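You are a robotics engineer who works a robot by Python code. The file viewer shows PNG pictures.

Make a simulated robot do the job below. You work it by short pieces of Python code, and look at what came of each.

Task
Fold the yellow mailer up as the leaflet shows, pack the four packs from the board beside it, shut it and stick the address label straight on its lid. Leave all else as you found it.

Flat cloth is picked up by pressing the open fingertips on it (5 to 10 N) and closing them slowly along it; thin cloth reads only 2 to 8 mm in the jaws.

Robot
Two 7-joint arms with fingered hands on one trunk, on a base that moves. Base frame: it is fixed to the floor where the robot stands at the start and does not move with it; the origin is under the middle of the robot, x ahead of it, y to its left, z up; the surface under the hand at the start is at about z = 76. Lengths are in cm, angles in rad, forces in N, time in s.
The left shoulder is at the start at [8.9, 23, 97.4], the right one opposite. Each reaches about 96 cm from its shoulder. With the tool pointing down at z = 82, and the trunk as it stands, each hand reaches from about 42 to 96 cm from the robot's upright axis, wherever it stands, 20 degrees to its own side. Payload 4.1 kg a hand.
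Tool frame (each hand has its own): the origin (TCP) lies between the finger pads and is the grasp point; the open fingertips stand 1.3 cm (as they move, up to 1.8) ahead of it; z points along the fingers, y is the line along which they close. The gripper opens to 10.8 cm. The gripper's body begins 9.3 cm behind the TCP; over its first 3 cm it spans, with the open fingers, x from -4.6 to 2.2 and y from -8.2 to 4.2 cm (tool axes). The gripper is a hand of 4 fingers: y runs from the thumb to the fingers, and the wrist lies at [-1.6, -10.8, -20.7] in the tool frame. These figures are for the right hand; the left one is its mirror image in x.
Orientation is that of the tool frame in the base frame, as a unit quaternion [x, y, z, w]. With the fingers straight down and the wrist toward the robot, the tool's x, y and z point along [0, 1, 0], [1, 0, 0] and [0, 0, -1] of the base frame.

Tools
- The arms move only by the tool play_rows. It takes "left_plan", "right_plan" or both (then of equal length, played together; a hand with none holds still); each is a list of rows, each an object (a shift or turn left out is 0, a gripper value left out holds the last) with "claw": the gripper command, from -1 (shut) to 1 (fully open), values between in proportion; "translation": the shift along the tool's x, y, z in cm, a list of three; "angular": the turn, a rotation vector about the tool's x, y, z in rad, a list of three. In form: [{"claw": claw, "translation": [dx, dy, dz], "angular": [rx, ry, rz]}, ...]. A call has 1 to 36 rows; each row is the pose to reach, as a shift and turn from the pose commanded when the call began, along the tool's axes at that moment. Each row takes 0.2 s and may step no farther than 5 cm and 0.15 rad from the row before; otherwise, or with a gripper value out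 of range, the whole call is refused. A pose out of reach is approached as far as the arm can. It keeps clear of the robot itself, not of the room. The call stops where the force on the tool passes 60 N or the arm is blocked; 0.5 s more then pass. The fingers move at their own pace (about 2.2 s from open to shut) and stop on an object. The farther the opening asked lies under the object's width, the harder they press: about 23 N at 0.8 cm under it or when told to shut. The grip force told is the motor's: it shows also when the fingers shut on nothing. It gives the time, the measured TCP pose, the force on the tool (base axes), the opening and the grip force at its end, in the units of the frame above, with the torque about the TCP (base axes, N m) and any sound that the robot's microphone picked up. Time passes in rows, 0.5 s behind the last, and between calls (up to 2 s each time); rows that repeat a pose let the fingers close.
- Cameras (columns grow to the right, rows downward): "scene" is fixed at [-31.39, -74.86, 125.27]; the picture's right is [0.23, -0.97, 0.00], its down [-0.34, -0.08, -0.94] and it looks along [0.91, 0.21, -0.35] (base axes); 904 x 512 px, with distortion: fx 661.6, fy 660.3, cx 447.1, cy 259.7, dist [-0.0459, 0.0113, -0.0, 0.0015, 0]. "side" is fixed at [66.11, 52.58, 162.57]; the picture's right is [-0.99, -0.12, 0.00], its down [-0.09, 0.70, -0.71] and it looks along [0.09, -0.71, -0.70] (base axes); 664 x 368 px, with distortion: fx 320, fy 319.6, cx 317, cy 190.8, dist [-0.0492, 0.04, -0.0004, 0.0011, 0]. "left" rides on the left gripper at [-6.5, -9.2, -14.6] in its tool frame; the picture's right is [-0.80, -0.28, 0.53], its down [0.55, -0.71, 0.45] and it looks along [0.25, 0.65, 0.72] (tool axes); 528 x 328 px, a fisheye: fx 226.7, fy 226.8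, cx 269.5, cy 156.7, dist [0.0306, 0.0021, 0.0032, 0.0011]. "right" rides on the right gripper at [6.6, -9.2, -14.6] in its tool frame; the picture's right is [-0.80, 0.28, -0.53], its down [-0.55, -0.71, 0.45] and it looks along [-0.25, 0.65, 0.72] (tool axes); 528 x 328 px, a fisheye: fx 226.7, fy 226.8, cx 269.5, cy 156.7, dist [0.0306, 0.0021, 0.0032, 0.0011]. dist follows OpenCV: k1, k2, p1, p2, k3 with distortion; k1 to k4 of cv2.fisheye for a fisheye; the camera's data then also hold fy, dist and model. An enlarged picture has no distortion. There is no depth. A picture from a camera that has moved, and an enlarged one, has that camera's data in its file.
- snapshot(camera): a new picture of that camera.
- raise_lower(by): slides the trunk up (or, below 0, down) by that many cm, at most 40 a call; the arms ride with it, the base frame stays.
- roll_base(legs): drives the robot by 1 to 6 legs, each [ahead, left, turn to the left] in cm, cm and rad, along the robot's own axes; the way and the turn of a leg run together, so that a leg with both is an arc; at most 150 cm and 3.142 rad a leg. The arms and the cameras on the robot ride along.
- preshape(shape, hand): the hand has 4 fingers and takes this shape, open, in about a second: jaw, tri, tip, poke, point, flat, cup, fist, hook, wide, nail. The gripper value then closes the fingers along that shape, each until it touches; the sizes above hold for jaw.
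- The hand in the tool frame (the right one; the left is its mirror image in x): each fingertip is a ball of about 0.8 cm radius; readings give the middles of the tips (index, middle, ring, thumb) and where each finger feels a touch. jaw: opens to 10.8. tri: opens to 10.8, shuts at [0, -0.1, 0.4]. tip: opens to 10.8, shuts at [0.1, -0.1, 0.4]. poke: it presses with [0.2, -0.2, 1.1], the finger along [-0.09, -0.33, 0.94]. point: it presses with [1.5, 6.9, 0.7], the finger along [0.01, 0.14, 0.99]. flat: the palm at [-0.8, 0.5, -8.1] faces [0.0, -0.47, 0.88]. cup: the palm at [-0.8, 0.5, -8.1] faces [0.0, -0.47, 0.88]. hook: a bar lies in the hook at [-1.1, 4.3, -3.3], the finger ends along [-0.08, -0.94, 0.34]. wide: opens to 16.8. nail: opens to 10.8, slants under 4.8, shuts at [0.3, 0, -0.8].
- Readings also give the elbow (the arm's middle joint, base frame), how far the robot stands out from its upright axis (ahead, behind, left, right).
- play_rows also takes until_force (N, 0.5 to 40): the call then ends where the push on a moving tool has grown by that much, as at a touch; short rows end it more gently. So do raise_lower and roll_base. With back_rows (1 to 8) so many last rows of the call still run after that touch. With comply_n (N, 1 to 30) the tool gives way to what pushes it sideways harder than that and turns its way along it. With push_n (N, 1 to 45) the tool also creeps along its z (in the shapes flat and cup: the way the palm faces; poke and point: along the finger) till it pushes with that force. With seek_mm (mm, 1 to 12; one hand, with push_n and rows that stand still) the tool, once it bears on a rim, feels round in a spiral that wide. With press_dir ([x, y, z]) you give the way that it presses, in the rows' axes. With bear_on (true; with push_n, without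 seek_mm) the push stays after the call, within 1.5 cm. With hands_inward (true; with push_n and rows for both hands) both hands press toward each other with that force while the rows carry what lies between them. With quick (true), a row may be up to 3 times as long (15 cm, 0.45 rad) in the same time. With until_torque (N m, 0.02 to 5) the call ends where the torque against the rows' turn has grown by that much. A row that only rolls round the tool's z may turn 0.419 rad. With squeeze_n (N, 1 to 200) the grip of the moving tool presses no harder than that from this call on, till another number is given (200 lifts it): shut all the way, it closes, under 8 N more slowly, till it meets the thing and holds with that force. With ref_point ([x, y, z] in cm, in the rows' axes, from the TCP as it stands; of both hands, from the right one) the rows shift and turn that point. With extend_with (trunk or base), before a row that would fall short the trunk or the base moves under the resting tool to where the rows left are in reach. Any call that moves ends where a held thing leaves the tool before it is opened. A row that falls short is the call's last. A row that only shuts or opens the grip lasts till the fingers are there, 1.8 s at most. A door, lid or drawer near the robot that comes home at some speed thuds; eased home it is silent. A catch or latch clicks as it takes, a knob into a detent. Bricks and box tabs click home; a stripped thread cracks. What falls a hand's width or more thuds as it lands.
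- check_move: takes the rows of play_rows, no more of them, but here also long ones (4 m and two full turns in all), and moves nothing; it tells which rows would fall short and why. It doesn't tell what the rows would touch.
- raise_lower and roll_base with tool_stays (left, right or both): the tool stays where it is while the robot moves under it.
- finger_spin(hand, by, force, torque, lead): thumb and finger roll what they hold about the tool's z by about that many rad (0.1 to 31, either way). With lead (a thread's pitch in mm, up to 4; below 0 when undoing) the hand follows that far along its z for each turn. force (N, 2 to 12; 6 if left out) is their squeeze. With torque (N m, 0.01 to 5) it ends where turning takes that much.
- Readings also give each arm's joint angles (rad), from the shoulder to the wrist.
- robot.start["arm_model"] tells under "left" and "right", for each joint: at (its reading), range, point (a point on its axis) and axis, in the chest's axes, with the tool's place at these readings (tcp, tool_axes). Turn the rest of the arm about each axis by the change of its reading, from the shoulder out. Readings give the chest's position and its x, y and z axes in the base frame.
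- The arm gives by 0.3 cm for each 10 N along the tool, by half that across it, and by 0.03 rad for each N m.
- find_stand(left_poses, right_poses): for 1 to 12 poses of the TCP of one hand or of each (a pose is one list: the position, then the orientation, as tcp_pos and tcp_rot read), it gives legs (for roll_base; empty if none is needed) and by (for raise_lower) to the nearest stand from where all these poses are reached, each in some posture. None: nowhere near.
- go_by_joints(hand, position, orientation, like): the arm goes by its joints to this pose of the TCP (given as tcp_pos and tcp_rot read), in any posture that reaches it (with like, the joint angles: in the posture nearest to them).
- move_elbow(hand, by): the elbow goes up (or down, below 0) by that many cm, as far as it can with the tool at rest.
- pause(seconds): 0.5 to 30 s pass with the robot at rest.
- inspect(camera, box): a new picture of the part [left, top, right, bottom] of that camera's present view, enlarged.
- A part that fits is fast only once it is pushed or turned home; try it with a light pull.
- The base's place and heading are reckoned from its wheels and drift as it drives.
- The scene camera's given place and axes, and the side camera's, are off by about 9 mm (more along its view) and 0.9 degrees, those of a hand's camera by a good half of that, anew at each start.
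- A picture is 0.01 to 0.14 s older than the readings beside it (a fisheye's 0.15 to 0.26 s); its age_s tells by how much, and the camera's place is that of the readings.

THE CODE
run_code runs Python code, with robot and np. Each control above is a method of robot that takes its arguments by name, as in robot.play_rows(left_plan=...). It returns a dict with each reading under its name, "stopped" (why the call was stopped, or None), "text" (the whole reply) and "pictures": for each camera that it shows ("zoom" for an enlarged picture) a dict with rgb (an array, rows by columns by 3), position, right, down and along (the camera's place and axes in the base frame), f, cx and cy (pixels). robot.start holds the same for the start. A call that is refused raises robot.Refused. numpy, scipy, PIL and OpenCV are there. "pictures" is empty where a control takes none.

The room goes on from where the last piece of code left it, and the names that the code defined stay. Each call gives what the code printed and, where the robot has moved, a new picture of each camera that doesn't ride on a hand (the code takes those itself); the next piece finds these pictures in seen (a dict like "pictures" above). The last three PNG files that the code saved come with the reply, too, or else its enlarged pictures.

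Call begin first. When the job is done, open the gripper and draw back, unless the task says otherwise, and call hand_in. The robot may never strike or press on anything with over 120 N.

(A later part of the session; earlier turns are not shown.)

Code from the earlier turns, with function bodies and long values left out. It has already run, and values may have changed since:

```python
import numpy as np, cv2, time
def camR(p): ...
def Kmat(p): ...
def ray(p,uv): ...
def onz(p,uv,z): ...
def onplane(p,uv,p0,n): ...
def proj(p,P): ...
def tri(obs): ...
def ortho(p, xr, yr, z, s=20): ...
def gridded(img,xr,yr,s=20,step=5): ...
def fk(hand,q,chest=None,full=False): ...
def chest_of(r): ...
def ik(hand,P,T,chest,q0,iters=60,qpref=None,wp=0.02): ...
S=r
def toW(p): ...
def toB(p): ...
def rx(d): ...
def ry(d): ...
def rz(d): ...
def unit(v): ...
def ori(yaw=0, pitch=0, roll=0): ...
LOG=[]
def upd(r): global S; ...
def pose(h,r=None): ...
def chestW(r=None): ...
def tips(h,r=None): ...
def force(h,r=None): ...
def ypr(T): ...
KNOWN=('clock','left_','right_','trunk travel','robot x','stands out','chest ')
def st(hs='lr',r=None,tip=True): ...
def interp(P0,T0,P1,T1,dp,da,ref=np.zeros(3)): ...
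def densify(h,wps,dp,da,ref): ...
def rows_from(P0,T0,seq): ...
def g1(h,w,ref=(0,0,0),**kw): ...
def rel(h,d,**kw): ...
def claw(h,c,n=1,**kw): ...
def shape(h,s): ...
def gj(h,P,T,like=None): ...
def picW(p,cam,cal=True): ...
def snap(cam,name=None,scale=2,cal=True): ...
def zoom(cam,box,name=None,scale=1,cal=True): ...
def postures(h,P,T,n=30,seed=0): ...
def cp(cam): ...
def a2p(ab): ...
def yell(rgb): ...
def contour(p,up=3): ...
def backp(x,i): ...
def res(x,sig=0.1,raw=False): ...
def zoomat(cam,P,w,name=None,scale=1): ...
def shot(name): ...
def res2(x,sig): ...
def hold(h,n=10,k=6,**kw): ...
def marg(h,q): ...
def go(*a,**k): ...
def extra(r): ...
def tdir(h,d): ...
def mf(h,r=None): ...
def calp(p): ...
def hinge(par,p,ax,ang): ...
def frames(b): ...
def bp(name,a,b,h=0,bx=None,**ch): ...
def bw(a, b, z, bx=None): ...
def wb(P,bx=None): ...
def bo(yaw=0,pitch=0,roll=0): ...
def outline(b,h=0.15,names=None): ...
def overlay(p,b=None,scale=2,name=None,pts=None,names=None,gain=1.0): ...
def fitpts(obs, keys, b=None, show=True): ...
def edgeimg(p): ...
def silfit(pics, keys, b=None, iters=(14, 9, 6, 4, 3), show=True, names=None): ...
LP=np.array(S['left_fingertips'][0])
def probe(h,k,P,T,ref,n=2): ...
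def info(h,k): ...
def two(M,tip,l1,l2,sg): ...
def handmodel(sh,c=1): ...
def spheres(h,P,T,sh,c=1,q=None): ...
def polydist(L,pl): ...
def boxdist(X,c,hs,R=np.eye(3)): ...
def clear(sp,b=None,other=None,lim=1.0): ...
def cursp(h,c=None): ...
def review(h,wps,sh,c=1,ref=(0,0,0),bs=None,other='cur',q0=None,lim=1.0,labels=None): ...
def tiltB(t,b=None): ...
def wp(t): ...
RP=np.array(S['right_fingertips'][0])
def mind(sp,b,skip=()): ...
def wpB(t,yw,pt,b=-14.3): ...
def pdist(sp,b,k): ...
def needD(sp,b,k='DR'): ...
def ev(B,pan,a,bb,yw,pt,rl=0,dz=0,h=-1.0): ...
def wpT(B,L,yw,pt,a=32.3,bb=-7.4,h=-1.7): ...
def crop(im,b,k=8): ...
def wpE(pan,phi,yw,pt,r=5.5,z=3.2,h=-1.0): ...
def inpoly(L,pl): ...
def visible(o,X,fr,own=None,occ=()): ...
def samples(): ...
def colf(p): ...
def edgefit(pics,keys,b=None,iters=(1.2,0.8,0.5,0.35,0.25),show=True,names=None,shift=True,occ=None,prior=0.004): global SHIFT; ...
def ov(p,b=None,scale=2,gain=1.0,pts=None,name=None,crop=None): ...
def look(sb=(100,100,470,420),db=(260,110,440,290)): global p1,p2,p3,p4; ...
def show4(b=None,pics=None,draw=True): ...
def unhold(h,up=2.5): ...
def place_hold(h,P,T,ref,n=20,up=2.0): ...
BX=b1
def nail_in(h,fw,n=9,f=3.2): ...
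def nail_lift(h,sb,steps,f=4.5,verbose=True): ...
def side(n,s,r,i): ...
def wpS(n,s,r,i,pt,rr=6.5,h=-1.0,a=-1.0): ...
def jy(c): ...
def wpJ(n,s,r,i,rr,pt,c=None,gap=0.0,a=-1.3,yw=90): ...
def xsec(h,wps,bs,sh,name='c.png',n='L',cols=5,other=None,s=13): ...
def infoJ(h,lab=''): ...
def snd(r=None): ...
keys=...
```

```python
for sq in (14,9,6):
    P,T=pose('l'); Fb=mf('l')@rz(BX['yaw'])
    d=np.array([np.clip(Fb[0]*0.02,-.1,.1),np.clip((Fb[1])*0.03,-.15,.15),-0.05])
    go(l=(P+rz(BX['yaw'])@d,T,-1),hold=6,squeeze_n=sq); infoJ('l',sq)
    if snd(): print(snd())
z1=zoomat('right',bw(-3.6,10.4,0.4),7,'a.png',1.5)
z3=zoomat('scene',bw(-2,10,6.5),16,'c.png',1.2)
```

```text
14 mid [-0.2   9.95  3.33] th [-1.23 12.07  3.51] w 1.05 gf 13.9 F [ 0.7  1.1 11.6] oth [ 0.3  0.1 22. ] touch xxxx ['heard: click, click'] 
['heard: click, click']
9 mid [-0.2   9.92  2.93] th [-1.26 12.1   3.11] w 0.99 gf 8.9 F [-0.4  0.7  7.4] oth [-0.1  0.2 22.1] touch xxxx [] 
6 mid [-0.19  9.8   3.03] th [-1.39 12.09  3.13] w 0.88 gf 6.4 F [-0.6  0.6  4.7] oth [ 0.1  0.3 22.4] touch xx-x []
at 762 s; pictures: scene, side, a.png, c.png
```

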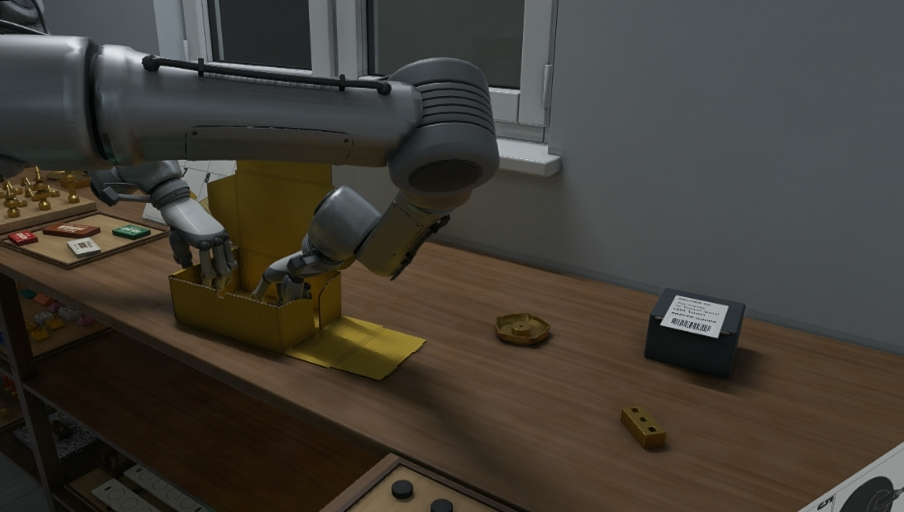

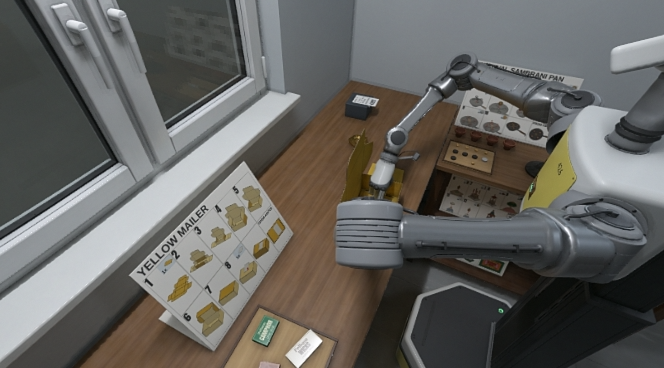

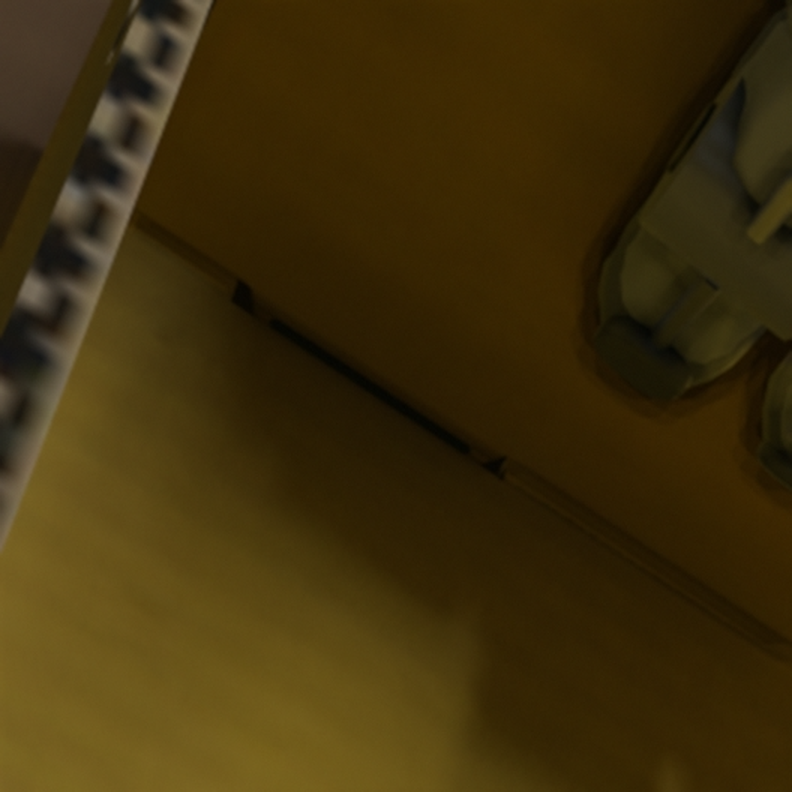

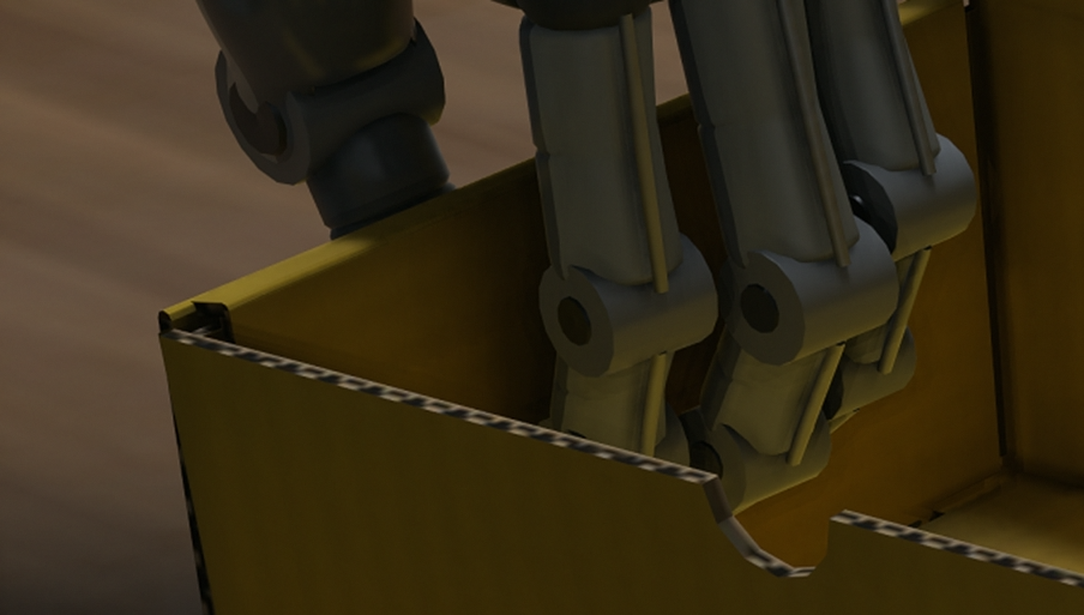

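```python
rel('l',[0,0,0.15],hold=2)
claw('l',-0.65,4); infoJ('l'); claw('l',-0.2,4,squeeze_n=200); infoJ('l')
rel('l',[0,0,11],dp=1.5,hold=2); infoJ('l'); print(snd())
pics=look(); b=edgefit(pics,['u','v','yaw','F','B','L','SL','RL','DR','DL'],dict(BX,SL=90,RL=85,IL=95),iters=(0.8,0.5,0.35,0.25))
show4(b,draw=False)
z1=zoomat('right',bw(-2,9.5,3),20,'c.png',1.8)
```

```text
mid [-0.15  9.43  2.9 ] th [-1.18 12.97  3.04] w 2.07 gf 0.0 F [ 0.4 -0.5  0.4] oth [-0.2  0.6 22.6] touch None ['heard: click, click'] 
 mid [-0.14  8.29  2.92] th [-0.98 14.1   3.04] w 4.3 gf 0.0 F [-0.  -0.2  0.1] oth [-0.5  0.1 22.2] touch None [] 
 mid [-0.31  8.22 13.95] th [-1.13 14.03 14.07] w 4.3 gf 0.0 F [ 0.1 -0.  -0.2] oth [-0.3 -0.5 22.9] touch None [] 
[]
{'u': 60.65, 'v': -2.85, 'yaw': 6.84, 'F': 88.48, 'B': 85.95, 'L': 2.64, 'SL': 91.96, 'RL': 85.09, 'DR': 14.17, 'DL': -1.04} n 1296 med 0.036 cam shifts {'right': [0.05, -0.23, -0.01], 'left': [-0.0, -0.07, 0.16], 'scene': [0.09, 0.05, -0.27], 'side': [-0.1, -0.0, 0.09]}
at 770 s; pictures: scene, side, a.png, b.png, c.png
```

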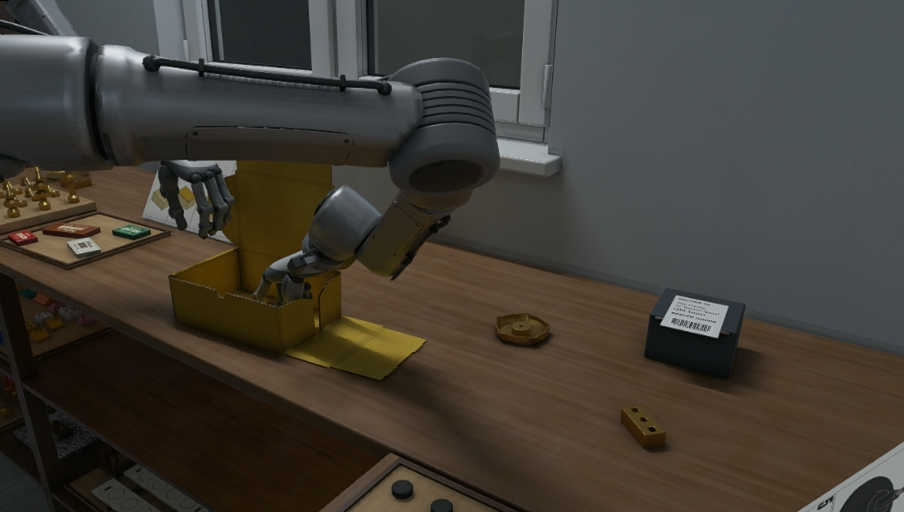

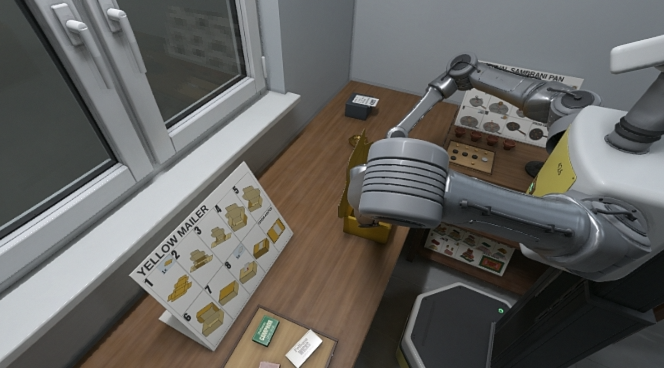

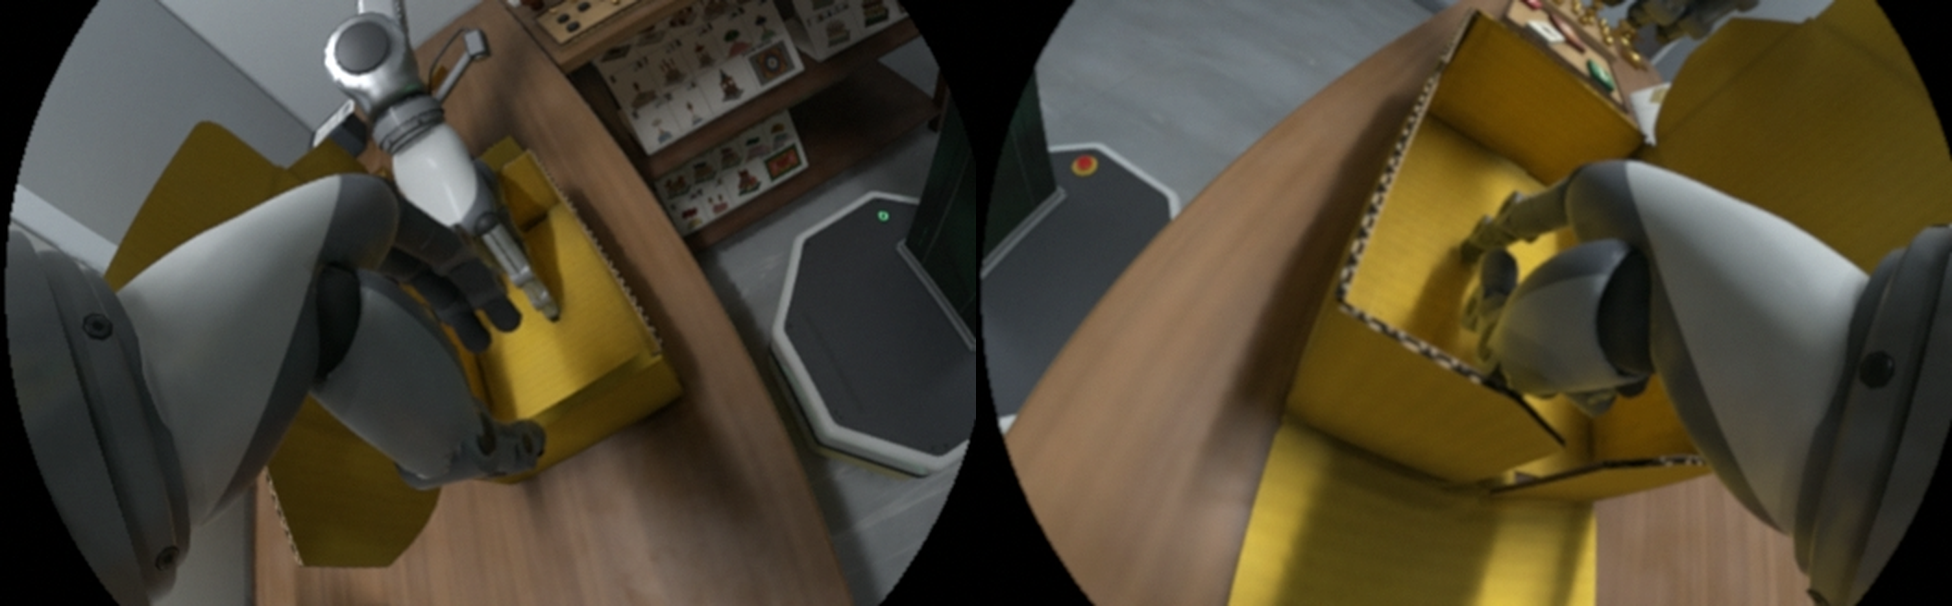

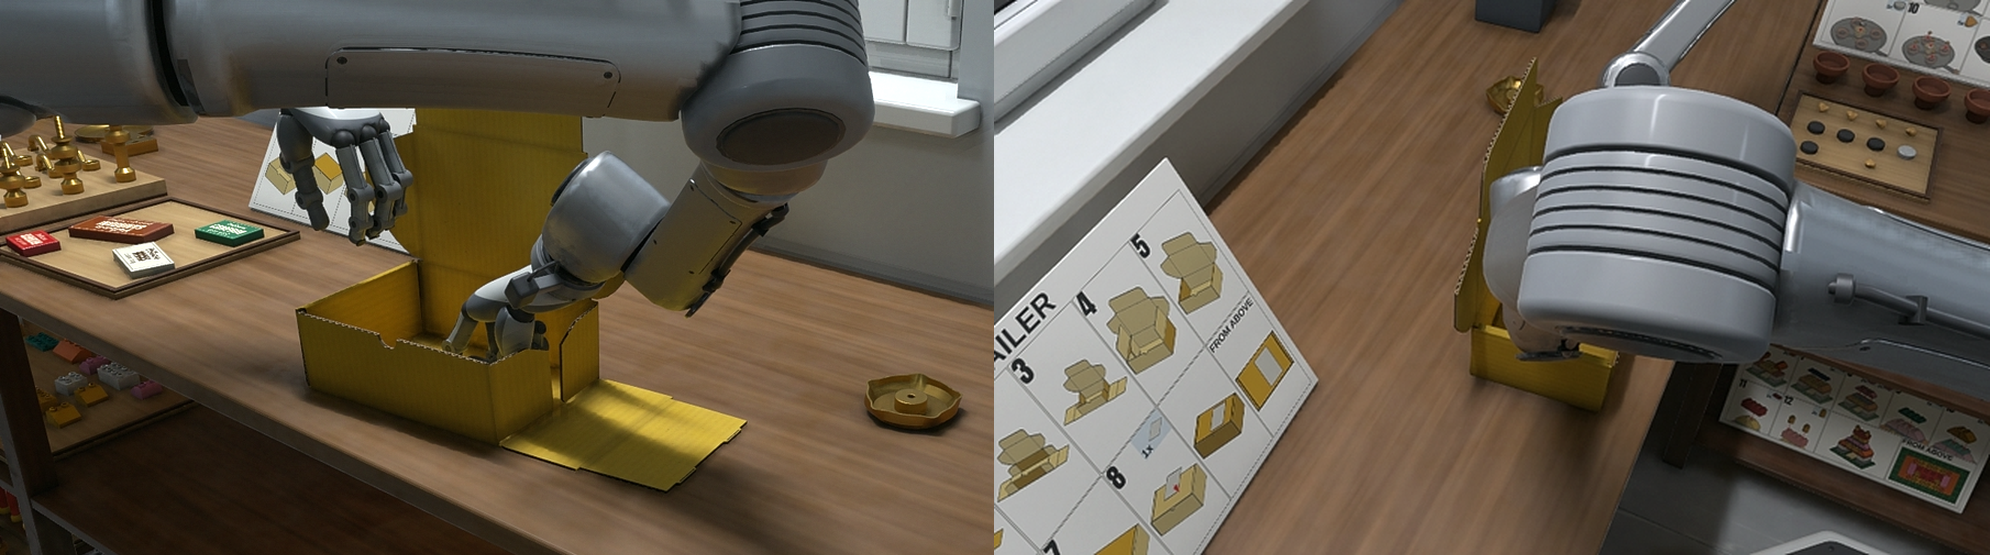

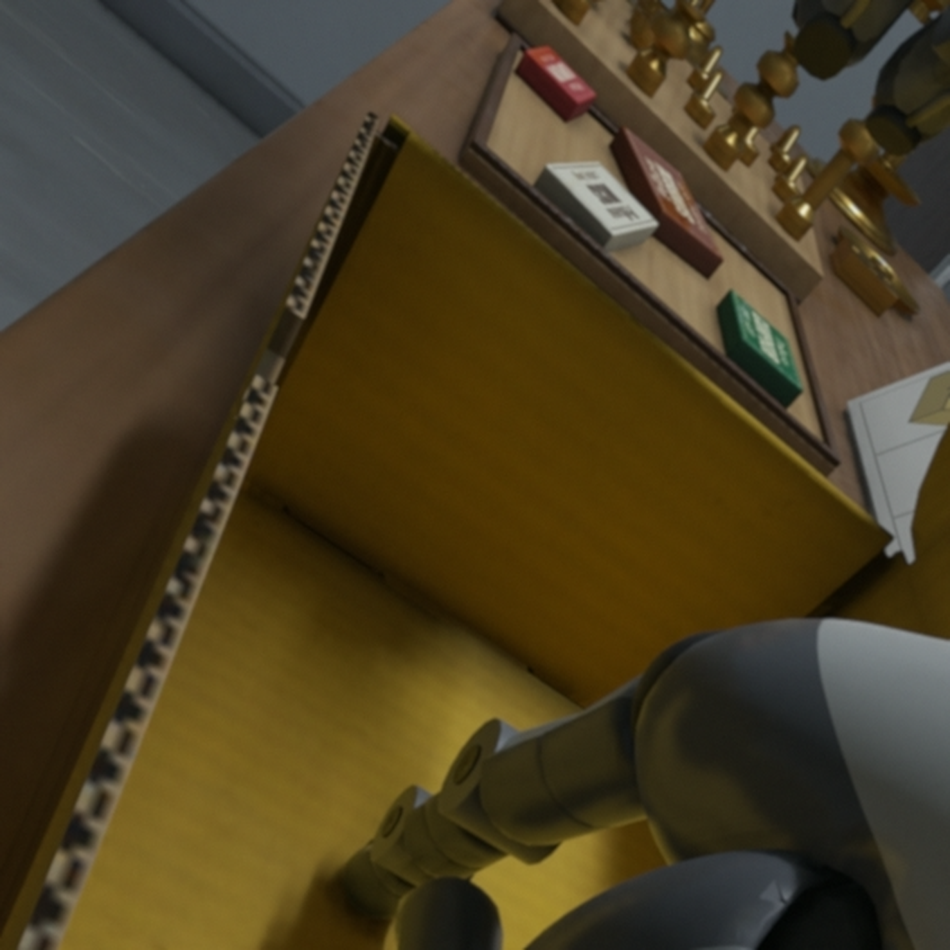

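```python
BX.update({k:b[k] for k in ['u','v','yaw','F','B','L','DR','DL']}); BX.update(SL=90,RL=87,IL=93,EFL=90,EBL=90)
print(clear(cursp('r'),lim=2))
for yw,pt,aa,bb in [(-80,0,-1.5,0.3),(-80,-8,-1.5,0.3),(-85,-5,-1.5,0.3),(-80,-8,-1.5,1.5),(-75,-8,-1.0,1.0)]:
    print(yw,pt,aa,bb,end=' '); review('l',[(bw(aa,bb,1.0),bo(yw,pt))],'point',ref=LP,other=None,lim=2)
P,T=pose('r')
review('r',[(P+[0,0,10],T),(P+[-1,-12,12],T)],'point',lim=2)
```

```text
base:idx3 -0.5,idx2 1.7 | EBR:ring3 1.8 | EFR:th1 0.4,th2 1.0 | table:idx3 -0.2,idx2 2.0
-80 0 -1.5 0.3 0 ok m0.47 j4 q6 -0.3 ez117 base:idx3 -0.1 | EBL:ring3 1.6 | EFL:th1 0.6,th2 0.9 | SL:th1 0.7,th2 1.2 | RL:th1 0.1,th2 1.0 | IL:th1 -0.0,th2 0.5 | table:idx3 0.2
-80 -8 -1.5 0.3 0 ok m0.35 j3 q6 -0.3 ez122 base:idx3 -0.1 | EFL:th1 1.8,th2 1.8 | SL:th1 2.0 | RL:th1 1.4,th2 1.5 | IL:th1 1.3,th2 1.4 | table:idx3 0.2
-85 -5 -1.5 0.3 0 ok m0.31 j3 q6 -0.2 ez122 base:idx3 -0.1 | EFL:th1 1.4,th2 1.4 | SL:th1 1.5,th2 1.7 | RL:th1 0.9,th2 1.2 | IL:th1 0.8,th2 1.0 | table:idx3 0.2
-80 -8 -1.5 1.5 0 ok m0.34 j3 q6 -0.3 ez123 base:idx3 -0.1 | EBL:ring3 1.6,ring2 1.9 | EFL:th1 0.6,th2 0.6 | SL:th1 0.8,th2 0.9 | RL:th1 0.2,th2 0.3 | IL:th1 0.1,th2 0.2 | table:idx3 0.2
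-75 -8 -1.0 1.0 0 ok m0.42 j4 q6 -0.4 ez121 base:idx3 -0.1 | EBL:ring3 1.8 | EFL:th1 1.2,th2 1.2 | SL:th1 1.4,th2 1.5 | RL:th1 0.8,th2 0.9 | IL:th1 0.7,th2 0.8 | table:idx3 0.2
0 ok m0.72 j4 q6 0.5 ez119 
1 ok m0.71 j4 q6 0.7 ez119
at 770 s; pictures: none, as the robot has not moved
```

```python
unhold('r'); P,T=pose('r')
go(r=[(P+[0,0,9],T),(P+[-1,-13,11],T)],dp=2.0)
rel('l',[0,0,3]); shape('l','point')
Th=bo(-80,-8); Ph=bw(-1.5,0.3,0.95)
review('l',[(Ph+[0,0,14],Th),(Ph+[0,0,3],Th),(Ph,Th)],'point',ref=LP,lim=1.5)
g1('l',(Ph+[0,0,14],Th),LP,dp=2)
place_hold('l',Ph,Th,LP,n=22)
pics=look(); b=edgefit(pics,['u','v','yaw','F','B','L','DR','DL','EFR','EBR'],BX,iters=(0.8,0.5,0.35,0.25))
show4(b)
```

```text
0 ok m0.10 j3 q6 -0.0 ez139 
1 ok m0.33 j3 q6 -0.3 ez126 
2 ok m0.43 j4 q6 -0.4 ez120 base:idx3 -0.2 | RL:th1 1.4 | IL:th1 1.3,th2 1.4 | table:idx3 0.1
hold [-1.52  0.32  0.86] [-3.1  6.8 22.1]
{'u': 60.79, 'v': -3.55, 'yaw': 6.49, 'F': 88.24, 'B': 87.09, 'L': 1.04, 'DR': 13.28, 'DL': -0.08, 'EFR': 85.75, 'EBR': 84.33} n 1216 med 0.034 cam shifts {'right': [0.23, -0.14, -0.07], 'left': [-0.09, -0.01, 0.21], 'scene': [-0.01, -0.01, -0.15], 'side': [-0.01, 0.04, 0.02]}
at 787 s; pictures: scene, side, a.png, b.png
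```

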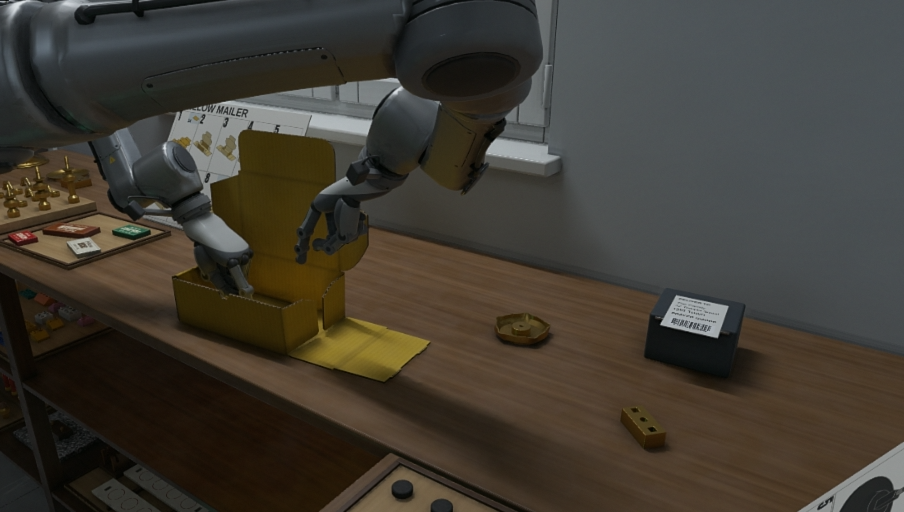

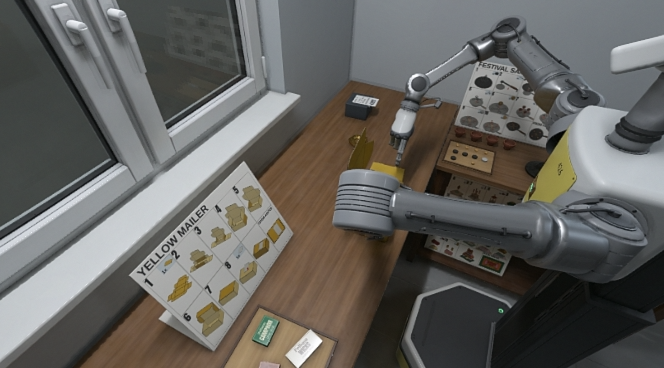

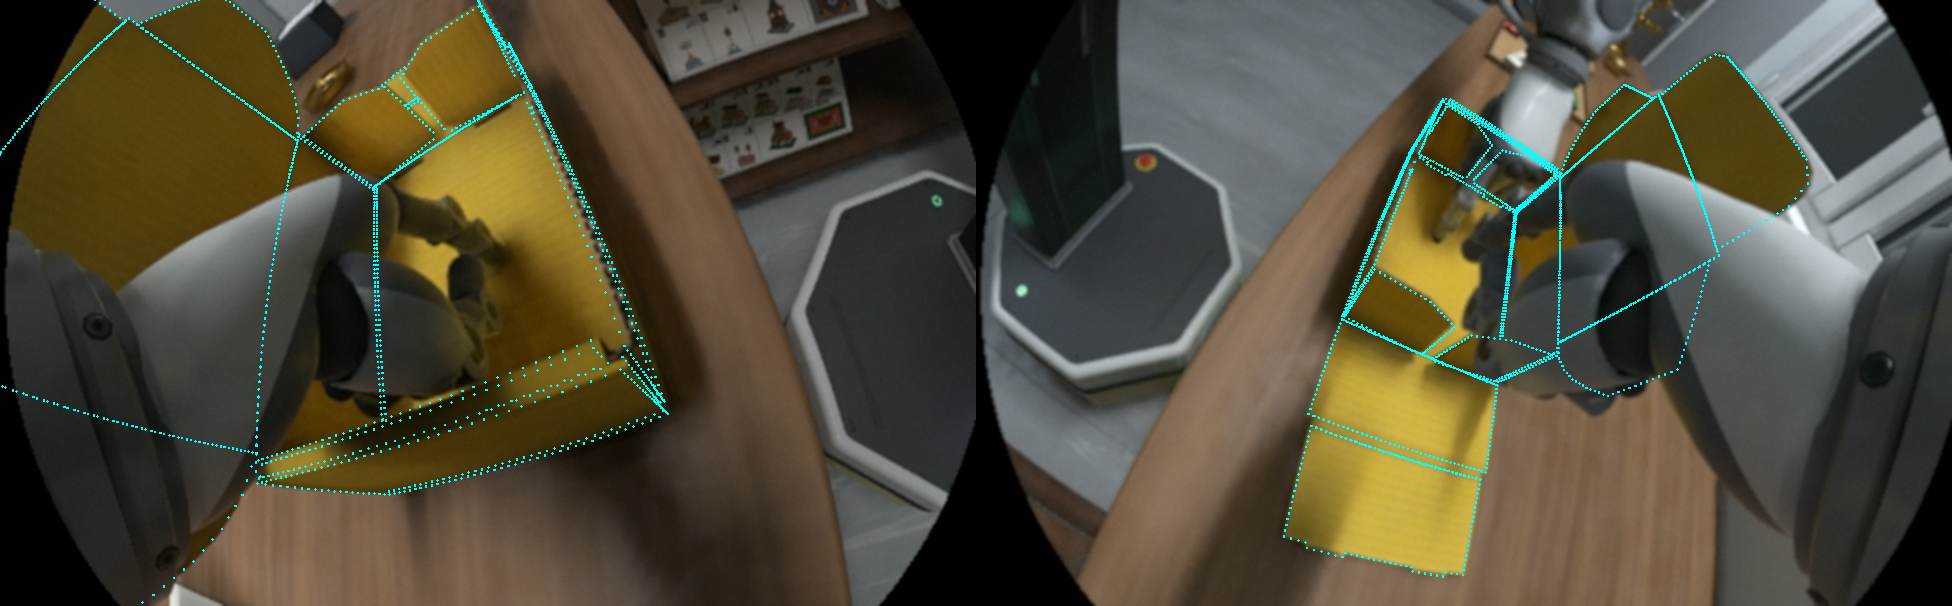

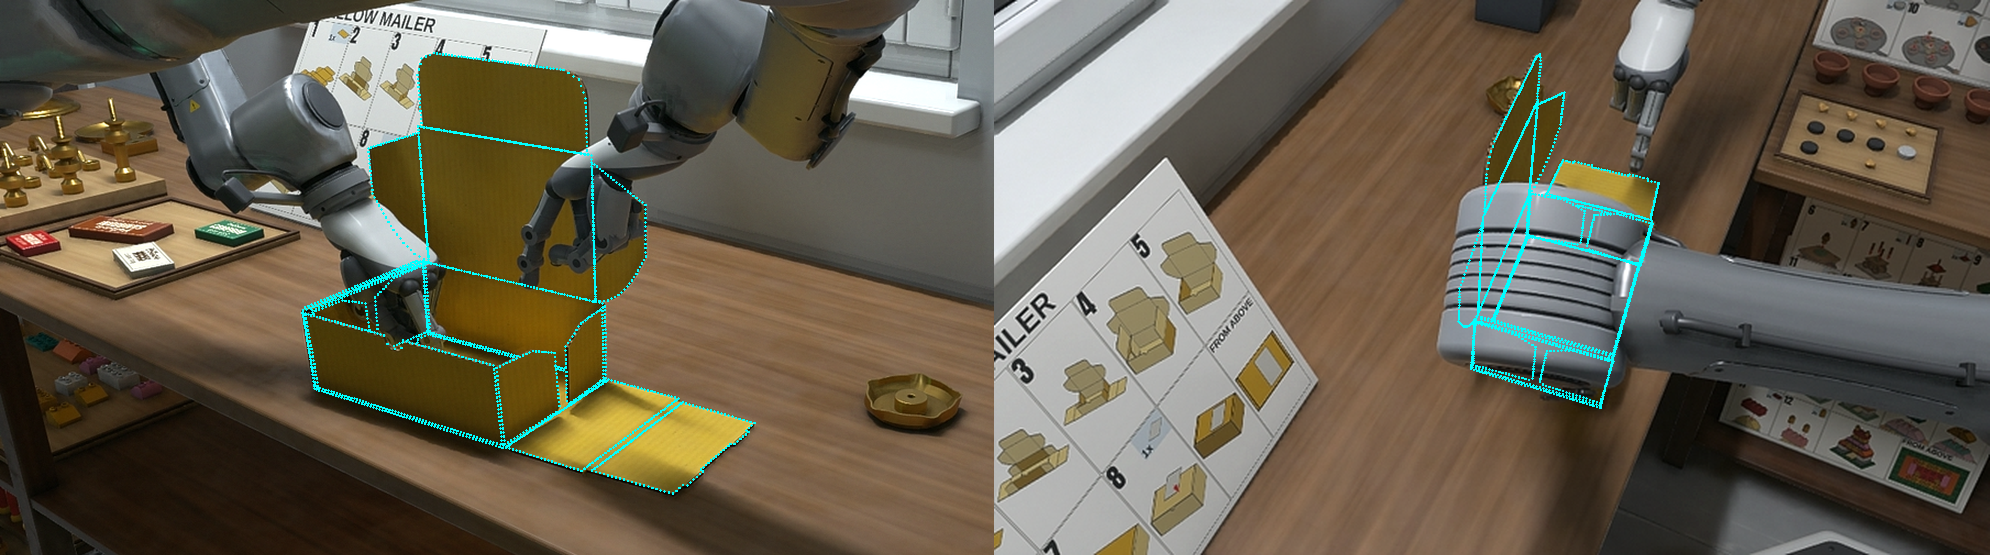

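```python
BX.update({k:b[k] for k in ['u','v','yaw','F','B','L','DR','DL','EFR','EBR']})
unhold('l',1.5)
Th=bo(-80,-7); Ph=bw(-1.5,0.1,0.95)
g1('l',(Ph+[0,0,1.0],Th),LP,dp=1,hold=2); print(force('l'))
g1('l',(Ph+[0,0,-0.8],Th),LP,dp=0.4,until_force=2); print(wb(tips('l')[0]),force('l'))
hold('l',22,12,press_dir=tdir('l',[0,0,-1])); print(wb(tips('l')[0]),mf('l'))
pics=look(); b=edgefit(pics,['u','v','yaw'],BX,iters=(0.8,0.5,0.35,0.25)); BX.update(b)
Tp=bo(35,25)
WD=[(bp('DR',23.2,-15.6,h_,DR=d_,L=l_,B=B_),Tp) for h_,d_,l_,B_ in [(3.5,13,1,87),(1.0,13,1,87),(1.0,0,-5,85),(1.0,-12,-10,84)]]
print([wb(w[0]) for w in WD])
review('r',WD,'point',ref=RP,bs=[BX,BX,dict(BX,DR=0,L=-5,B=85),dict(BX,DR=-12,L=-10,B=84)],lim=2)
```

```text
[ 1.11 -0.12  0.1 ]
[-1.55  0.01  0.99] [-0.32 -0.01  0.1 ]
[-1.63 -0.1   0.74] [-2.35  5.46 18.54]
{'u': 60.84, 'v': -3.63, 'yaw': 6.53} n 1229 med 0.035 cam shifts {'right': [0.27, -0.14, -0.07], 'left': [-0.19, -0.1, 0.23], 'scene': [0.0, -0.04, -0.15], 'side': [-0.02, 0.08, 0.06]}
[array([  3.19, -14.67,  16.38]), array([  5.63, -15.24,  16.29]), array([  8.25, -15.6 ,  16.25]), array([ 10.36, -15.69,  15.83])]
0 ok m0.37 j4 q6 -0.2 ez115 
1 ok m0.43 j4 q6 -0.1 ez114 DR:idx3 -0.0,idx2 0.8
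2 ok m0.50 j4 q6 -0.1 ez114 DR:idx3 0.0,idx2 1.3
3 ok m0.56 j4 q6 -0.1 ez113 DR:idx3 0.0,idx2 1.6
at 795 s; pictures: scene, side, 716_zoom.png, 717_zoom.png
```

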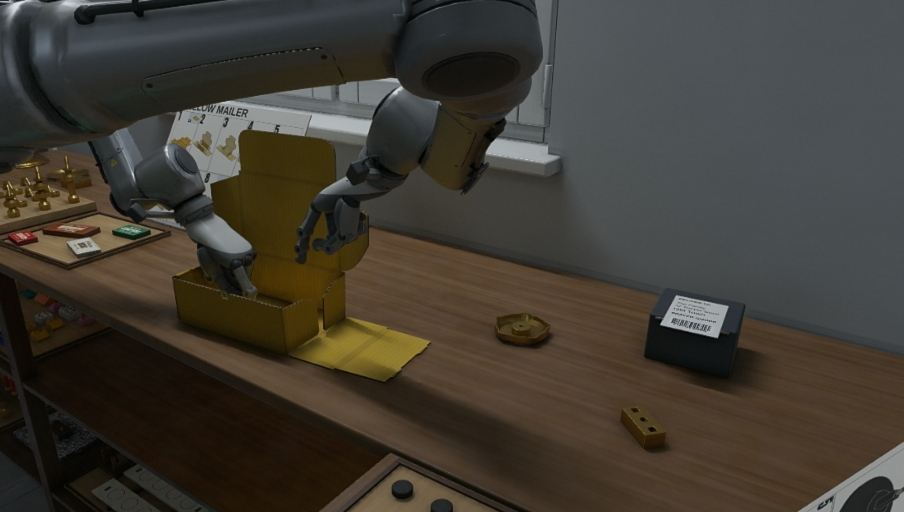

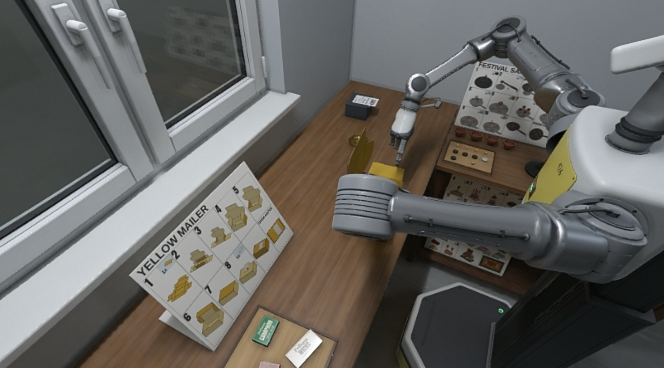

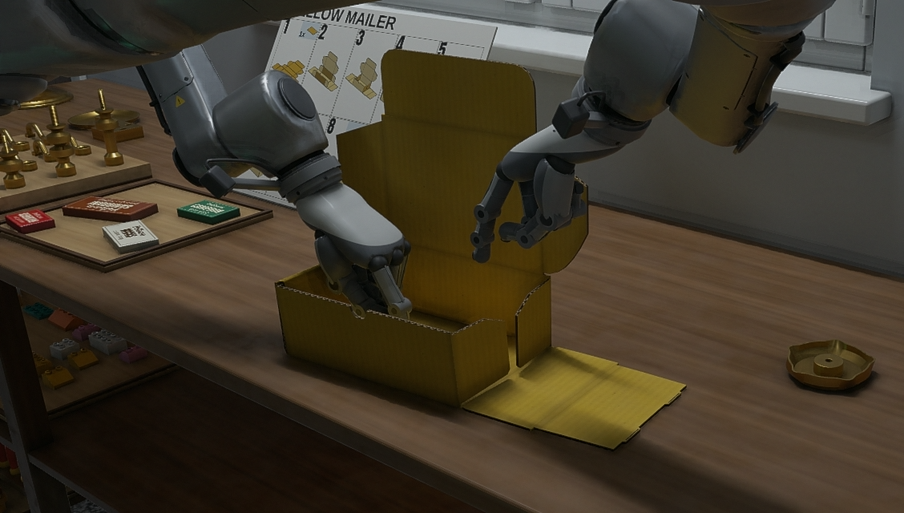

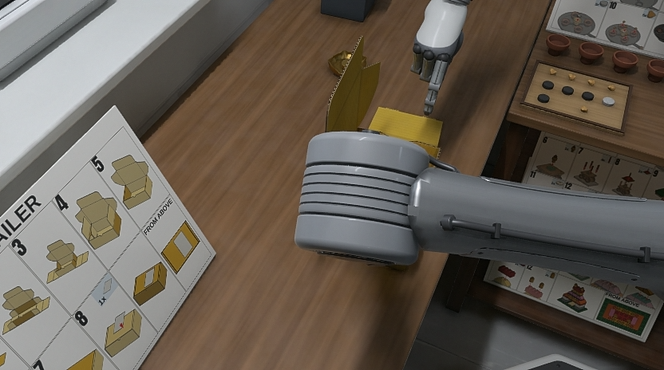

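```python
hold('l',22,6,press_dir=tdir('l',[0,0,-1]))
g1('r',WD[0],RP,dp=2)
for w in WD[1:]:
    g1('r',w,RP,dp=0.6,hold=2); info('r',0); 
    if snd(): print(snd())
    if np.linalg.norm(mf('r'))>3.5: break
pics=look(); b=edgefit(pics,['u','v','yaw','B','L','DR'],dict(BX,DR=-8,L=-10,B=84),iters=(1.6,1.2,0.8,0.5,0.35,0.25))
g1('r',WD[0],RP,dp=0.8,hold=2); print(snd())
pics=look(); b=edgefit(pics,['u','v','yaw','B','L','DR','DL'],dict(BX,DR=6,L=-4,B=85),iters=(1.6,1.2,0.8,0.5,0.35,0.25))
show4(b)
```

```text
tip [  5.64 -15.26  16.23] F [0.1 0.2 0.4] other [-3.6  5.6 21.2] c None 
tip [  8.16 -15.47  16.49] F [-1.1  0.4 -0.1] other [-3.5  5.3 21.1] c [ 0.87  0.36 -0.21] 
tip [ 10.48 -15.57  15.86] F [-1.2 -0.3  0.4] other [-3.5  4.9 21.6] c [ 0.89  0.21 -0.25] 
{'u': 60.7, 'v': -3.71, 'yaw': 6.81, 'B': 83.41, 'L': -7.44, 'DR': -17.12} n 1152 med 0.039 cam shifts {'right': [0.32, -0.01, -0.42], 'left': [-0.32, -0.14, 0.24], 'scene': [0.08, 0.05, -0.31], 'side': [-0.08, -0.02, 0.07]}
[]
{'u': 60.75, 'v': -3.69, 'yaw': 6.71, 'B': 84.11, 'L': -1.58, 'DR': -3.5, 'DL': -3.35} n 1193 med 0.035 cam shifts {'right': [0.08, -0.33, -0.04], 'left': [-0.13, -0.06, 0.28], 'scene': [0.14, 0.08, -0.32], 'side': [-0.13, -0.02, 0.04]}
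at 807 s; pictures: scene, side, a.png, b.png
```

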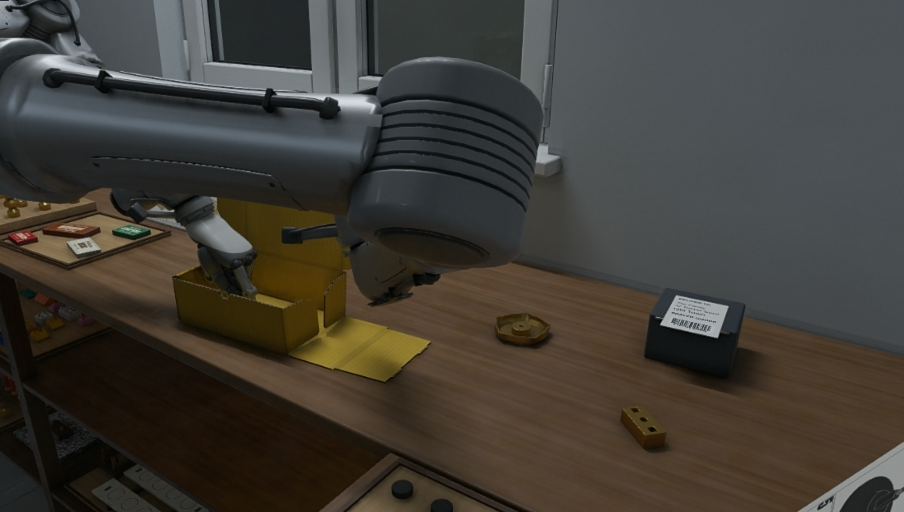

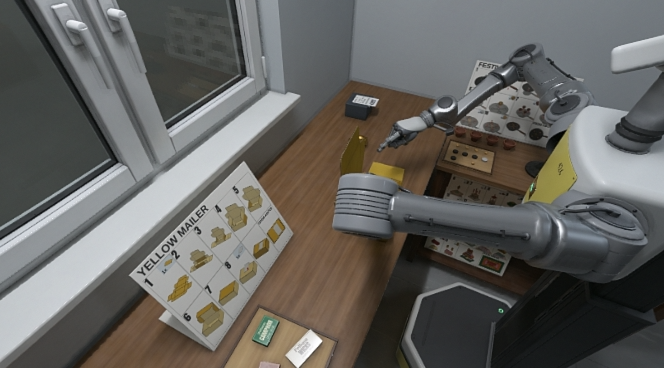

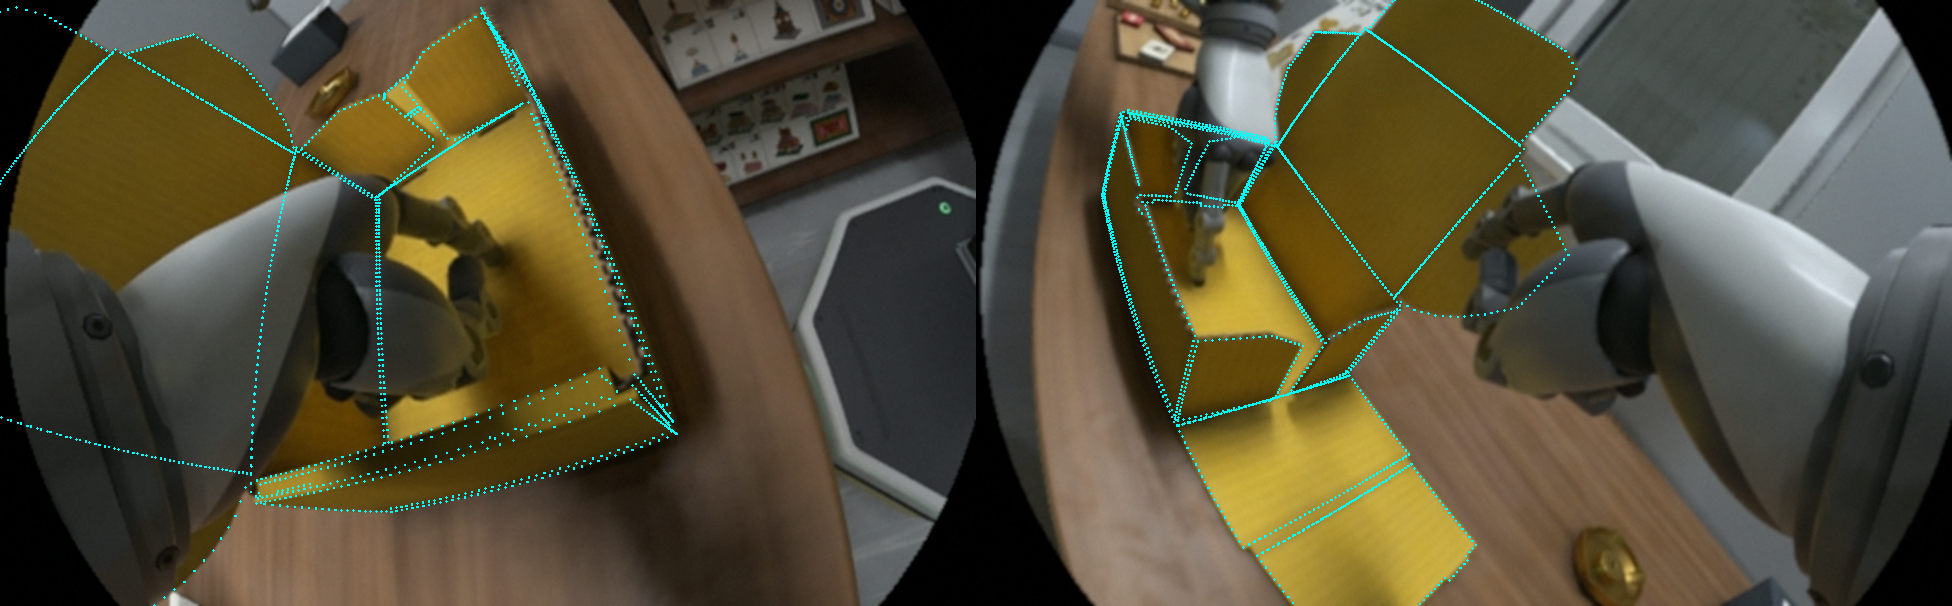

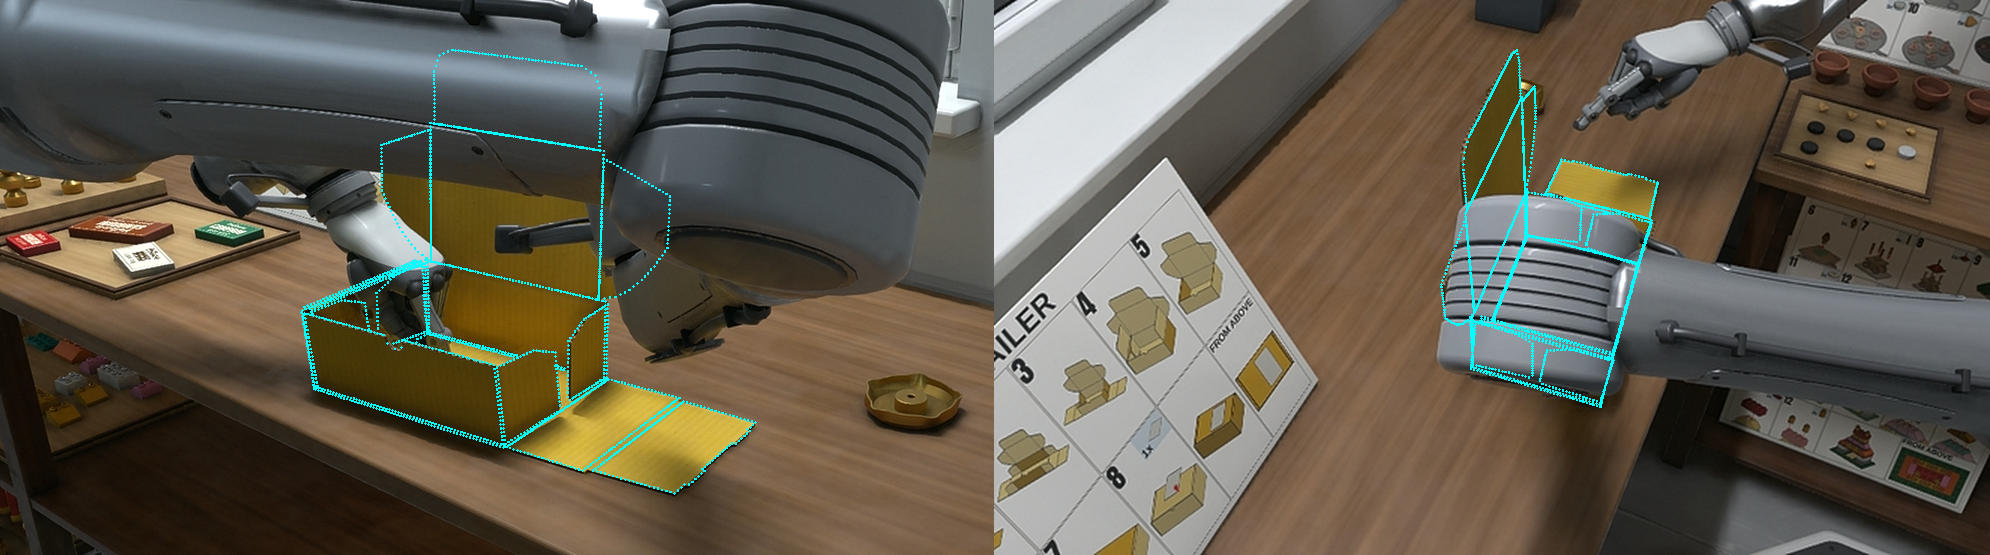

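```python
BX.update({k:b[k] for k in ['u','v','yaw','B','L','DR','DL']})
P,T=pose('r'); Tn=bo(112,7,10)
TH=np.array([-0.2,-2.75,-0.85])
W=[(bw(-1,-27,15),bo(75,12,5)),(bw(0,-28.6,10),Tn),(bw(0,-28.6,2.5),Tn),(bw(0,-28.6,0.8),Tn)]
review('r',W,'nail',-0.3,ref=TH,lim=2.5)
g1('r',W[0],TH,dp=2); shape('r','nail'); claw('r',-0.3,3); TH=np.array(S['right_fingertips'][3]); print(TH)
g1('r',W[1:3],TH,dp=2,hold=2); st('r')
pics=look((150,150,520,420)); b=edgefit(pics,['u','v','yaw','SR'],BX,iters=(0.8,0.5,0.35,0.25)); show4(b)
```

```text
0 ok m0.90 j4 q6 0.9 ez118 
1 ok m0.52 j6 q6 1.5 ez114 
2 ok m0.57 j6 q6 1.4 ez109 IR:th3 1.7,idx3 1.9 | table:th3 1.7,idx3 2.2
3 ok m0.57 j6 q6 1.4 ez108 IR:idx3 0.2,th3 0.5 | table:th3 0.0,idx3 0.5
[-0.12 -2.82 -0.87]
r P [ 62.39 -29.53  77.89] ypr [118.6   7.3  10. ] F [-0.3 -0.2  0.5] w 3.87 gf 0.0 nail q [ 1.07  1.01 -1.56  1.11 -0.74  1.41  1.17] elb [ 45. -49. 110.]
   tips [[61.37, -27.32, 79.03], [64.42, -29.54, 82.57], [66.38, -29.08, 83.26], [63.97, -31.98, 78.37]]
   >> None ['left_mean force: [-1.7, 4.28, 21.32]', 'left_touch: [[-1.48, 7.23, 0.68], -, -, -]', 'right_mean force: [0.23, -0.05, 0.18]']
{'u': 60.73, 'v': -3.74, 'yaw': 6.72, 'SR': 0.03} n 968 med 0.036 cam shifts {'right': [0.32, -0.05, -0.21], 'left': [-0.15, -0.12, 0.24], 'scene': [0.13, 0.09, -0.33], 'side': [-0.15, -0.06, 0.08]}
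at 815 s; pictures: scene, side, a.png, b.png
```

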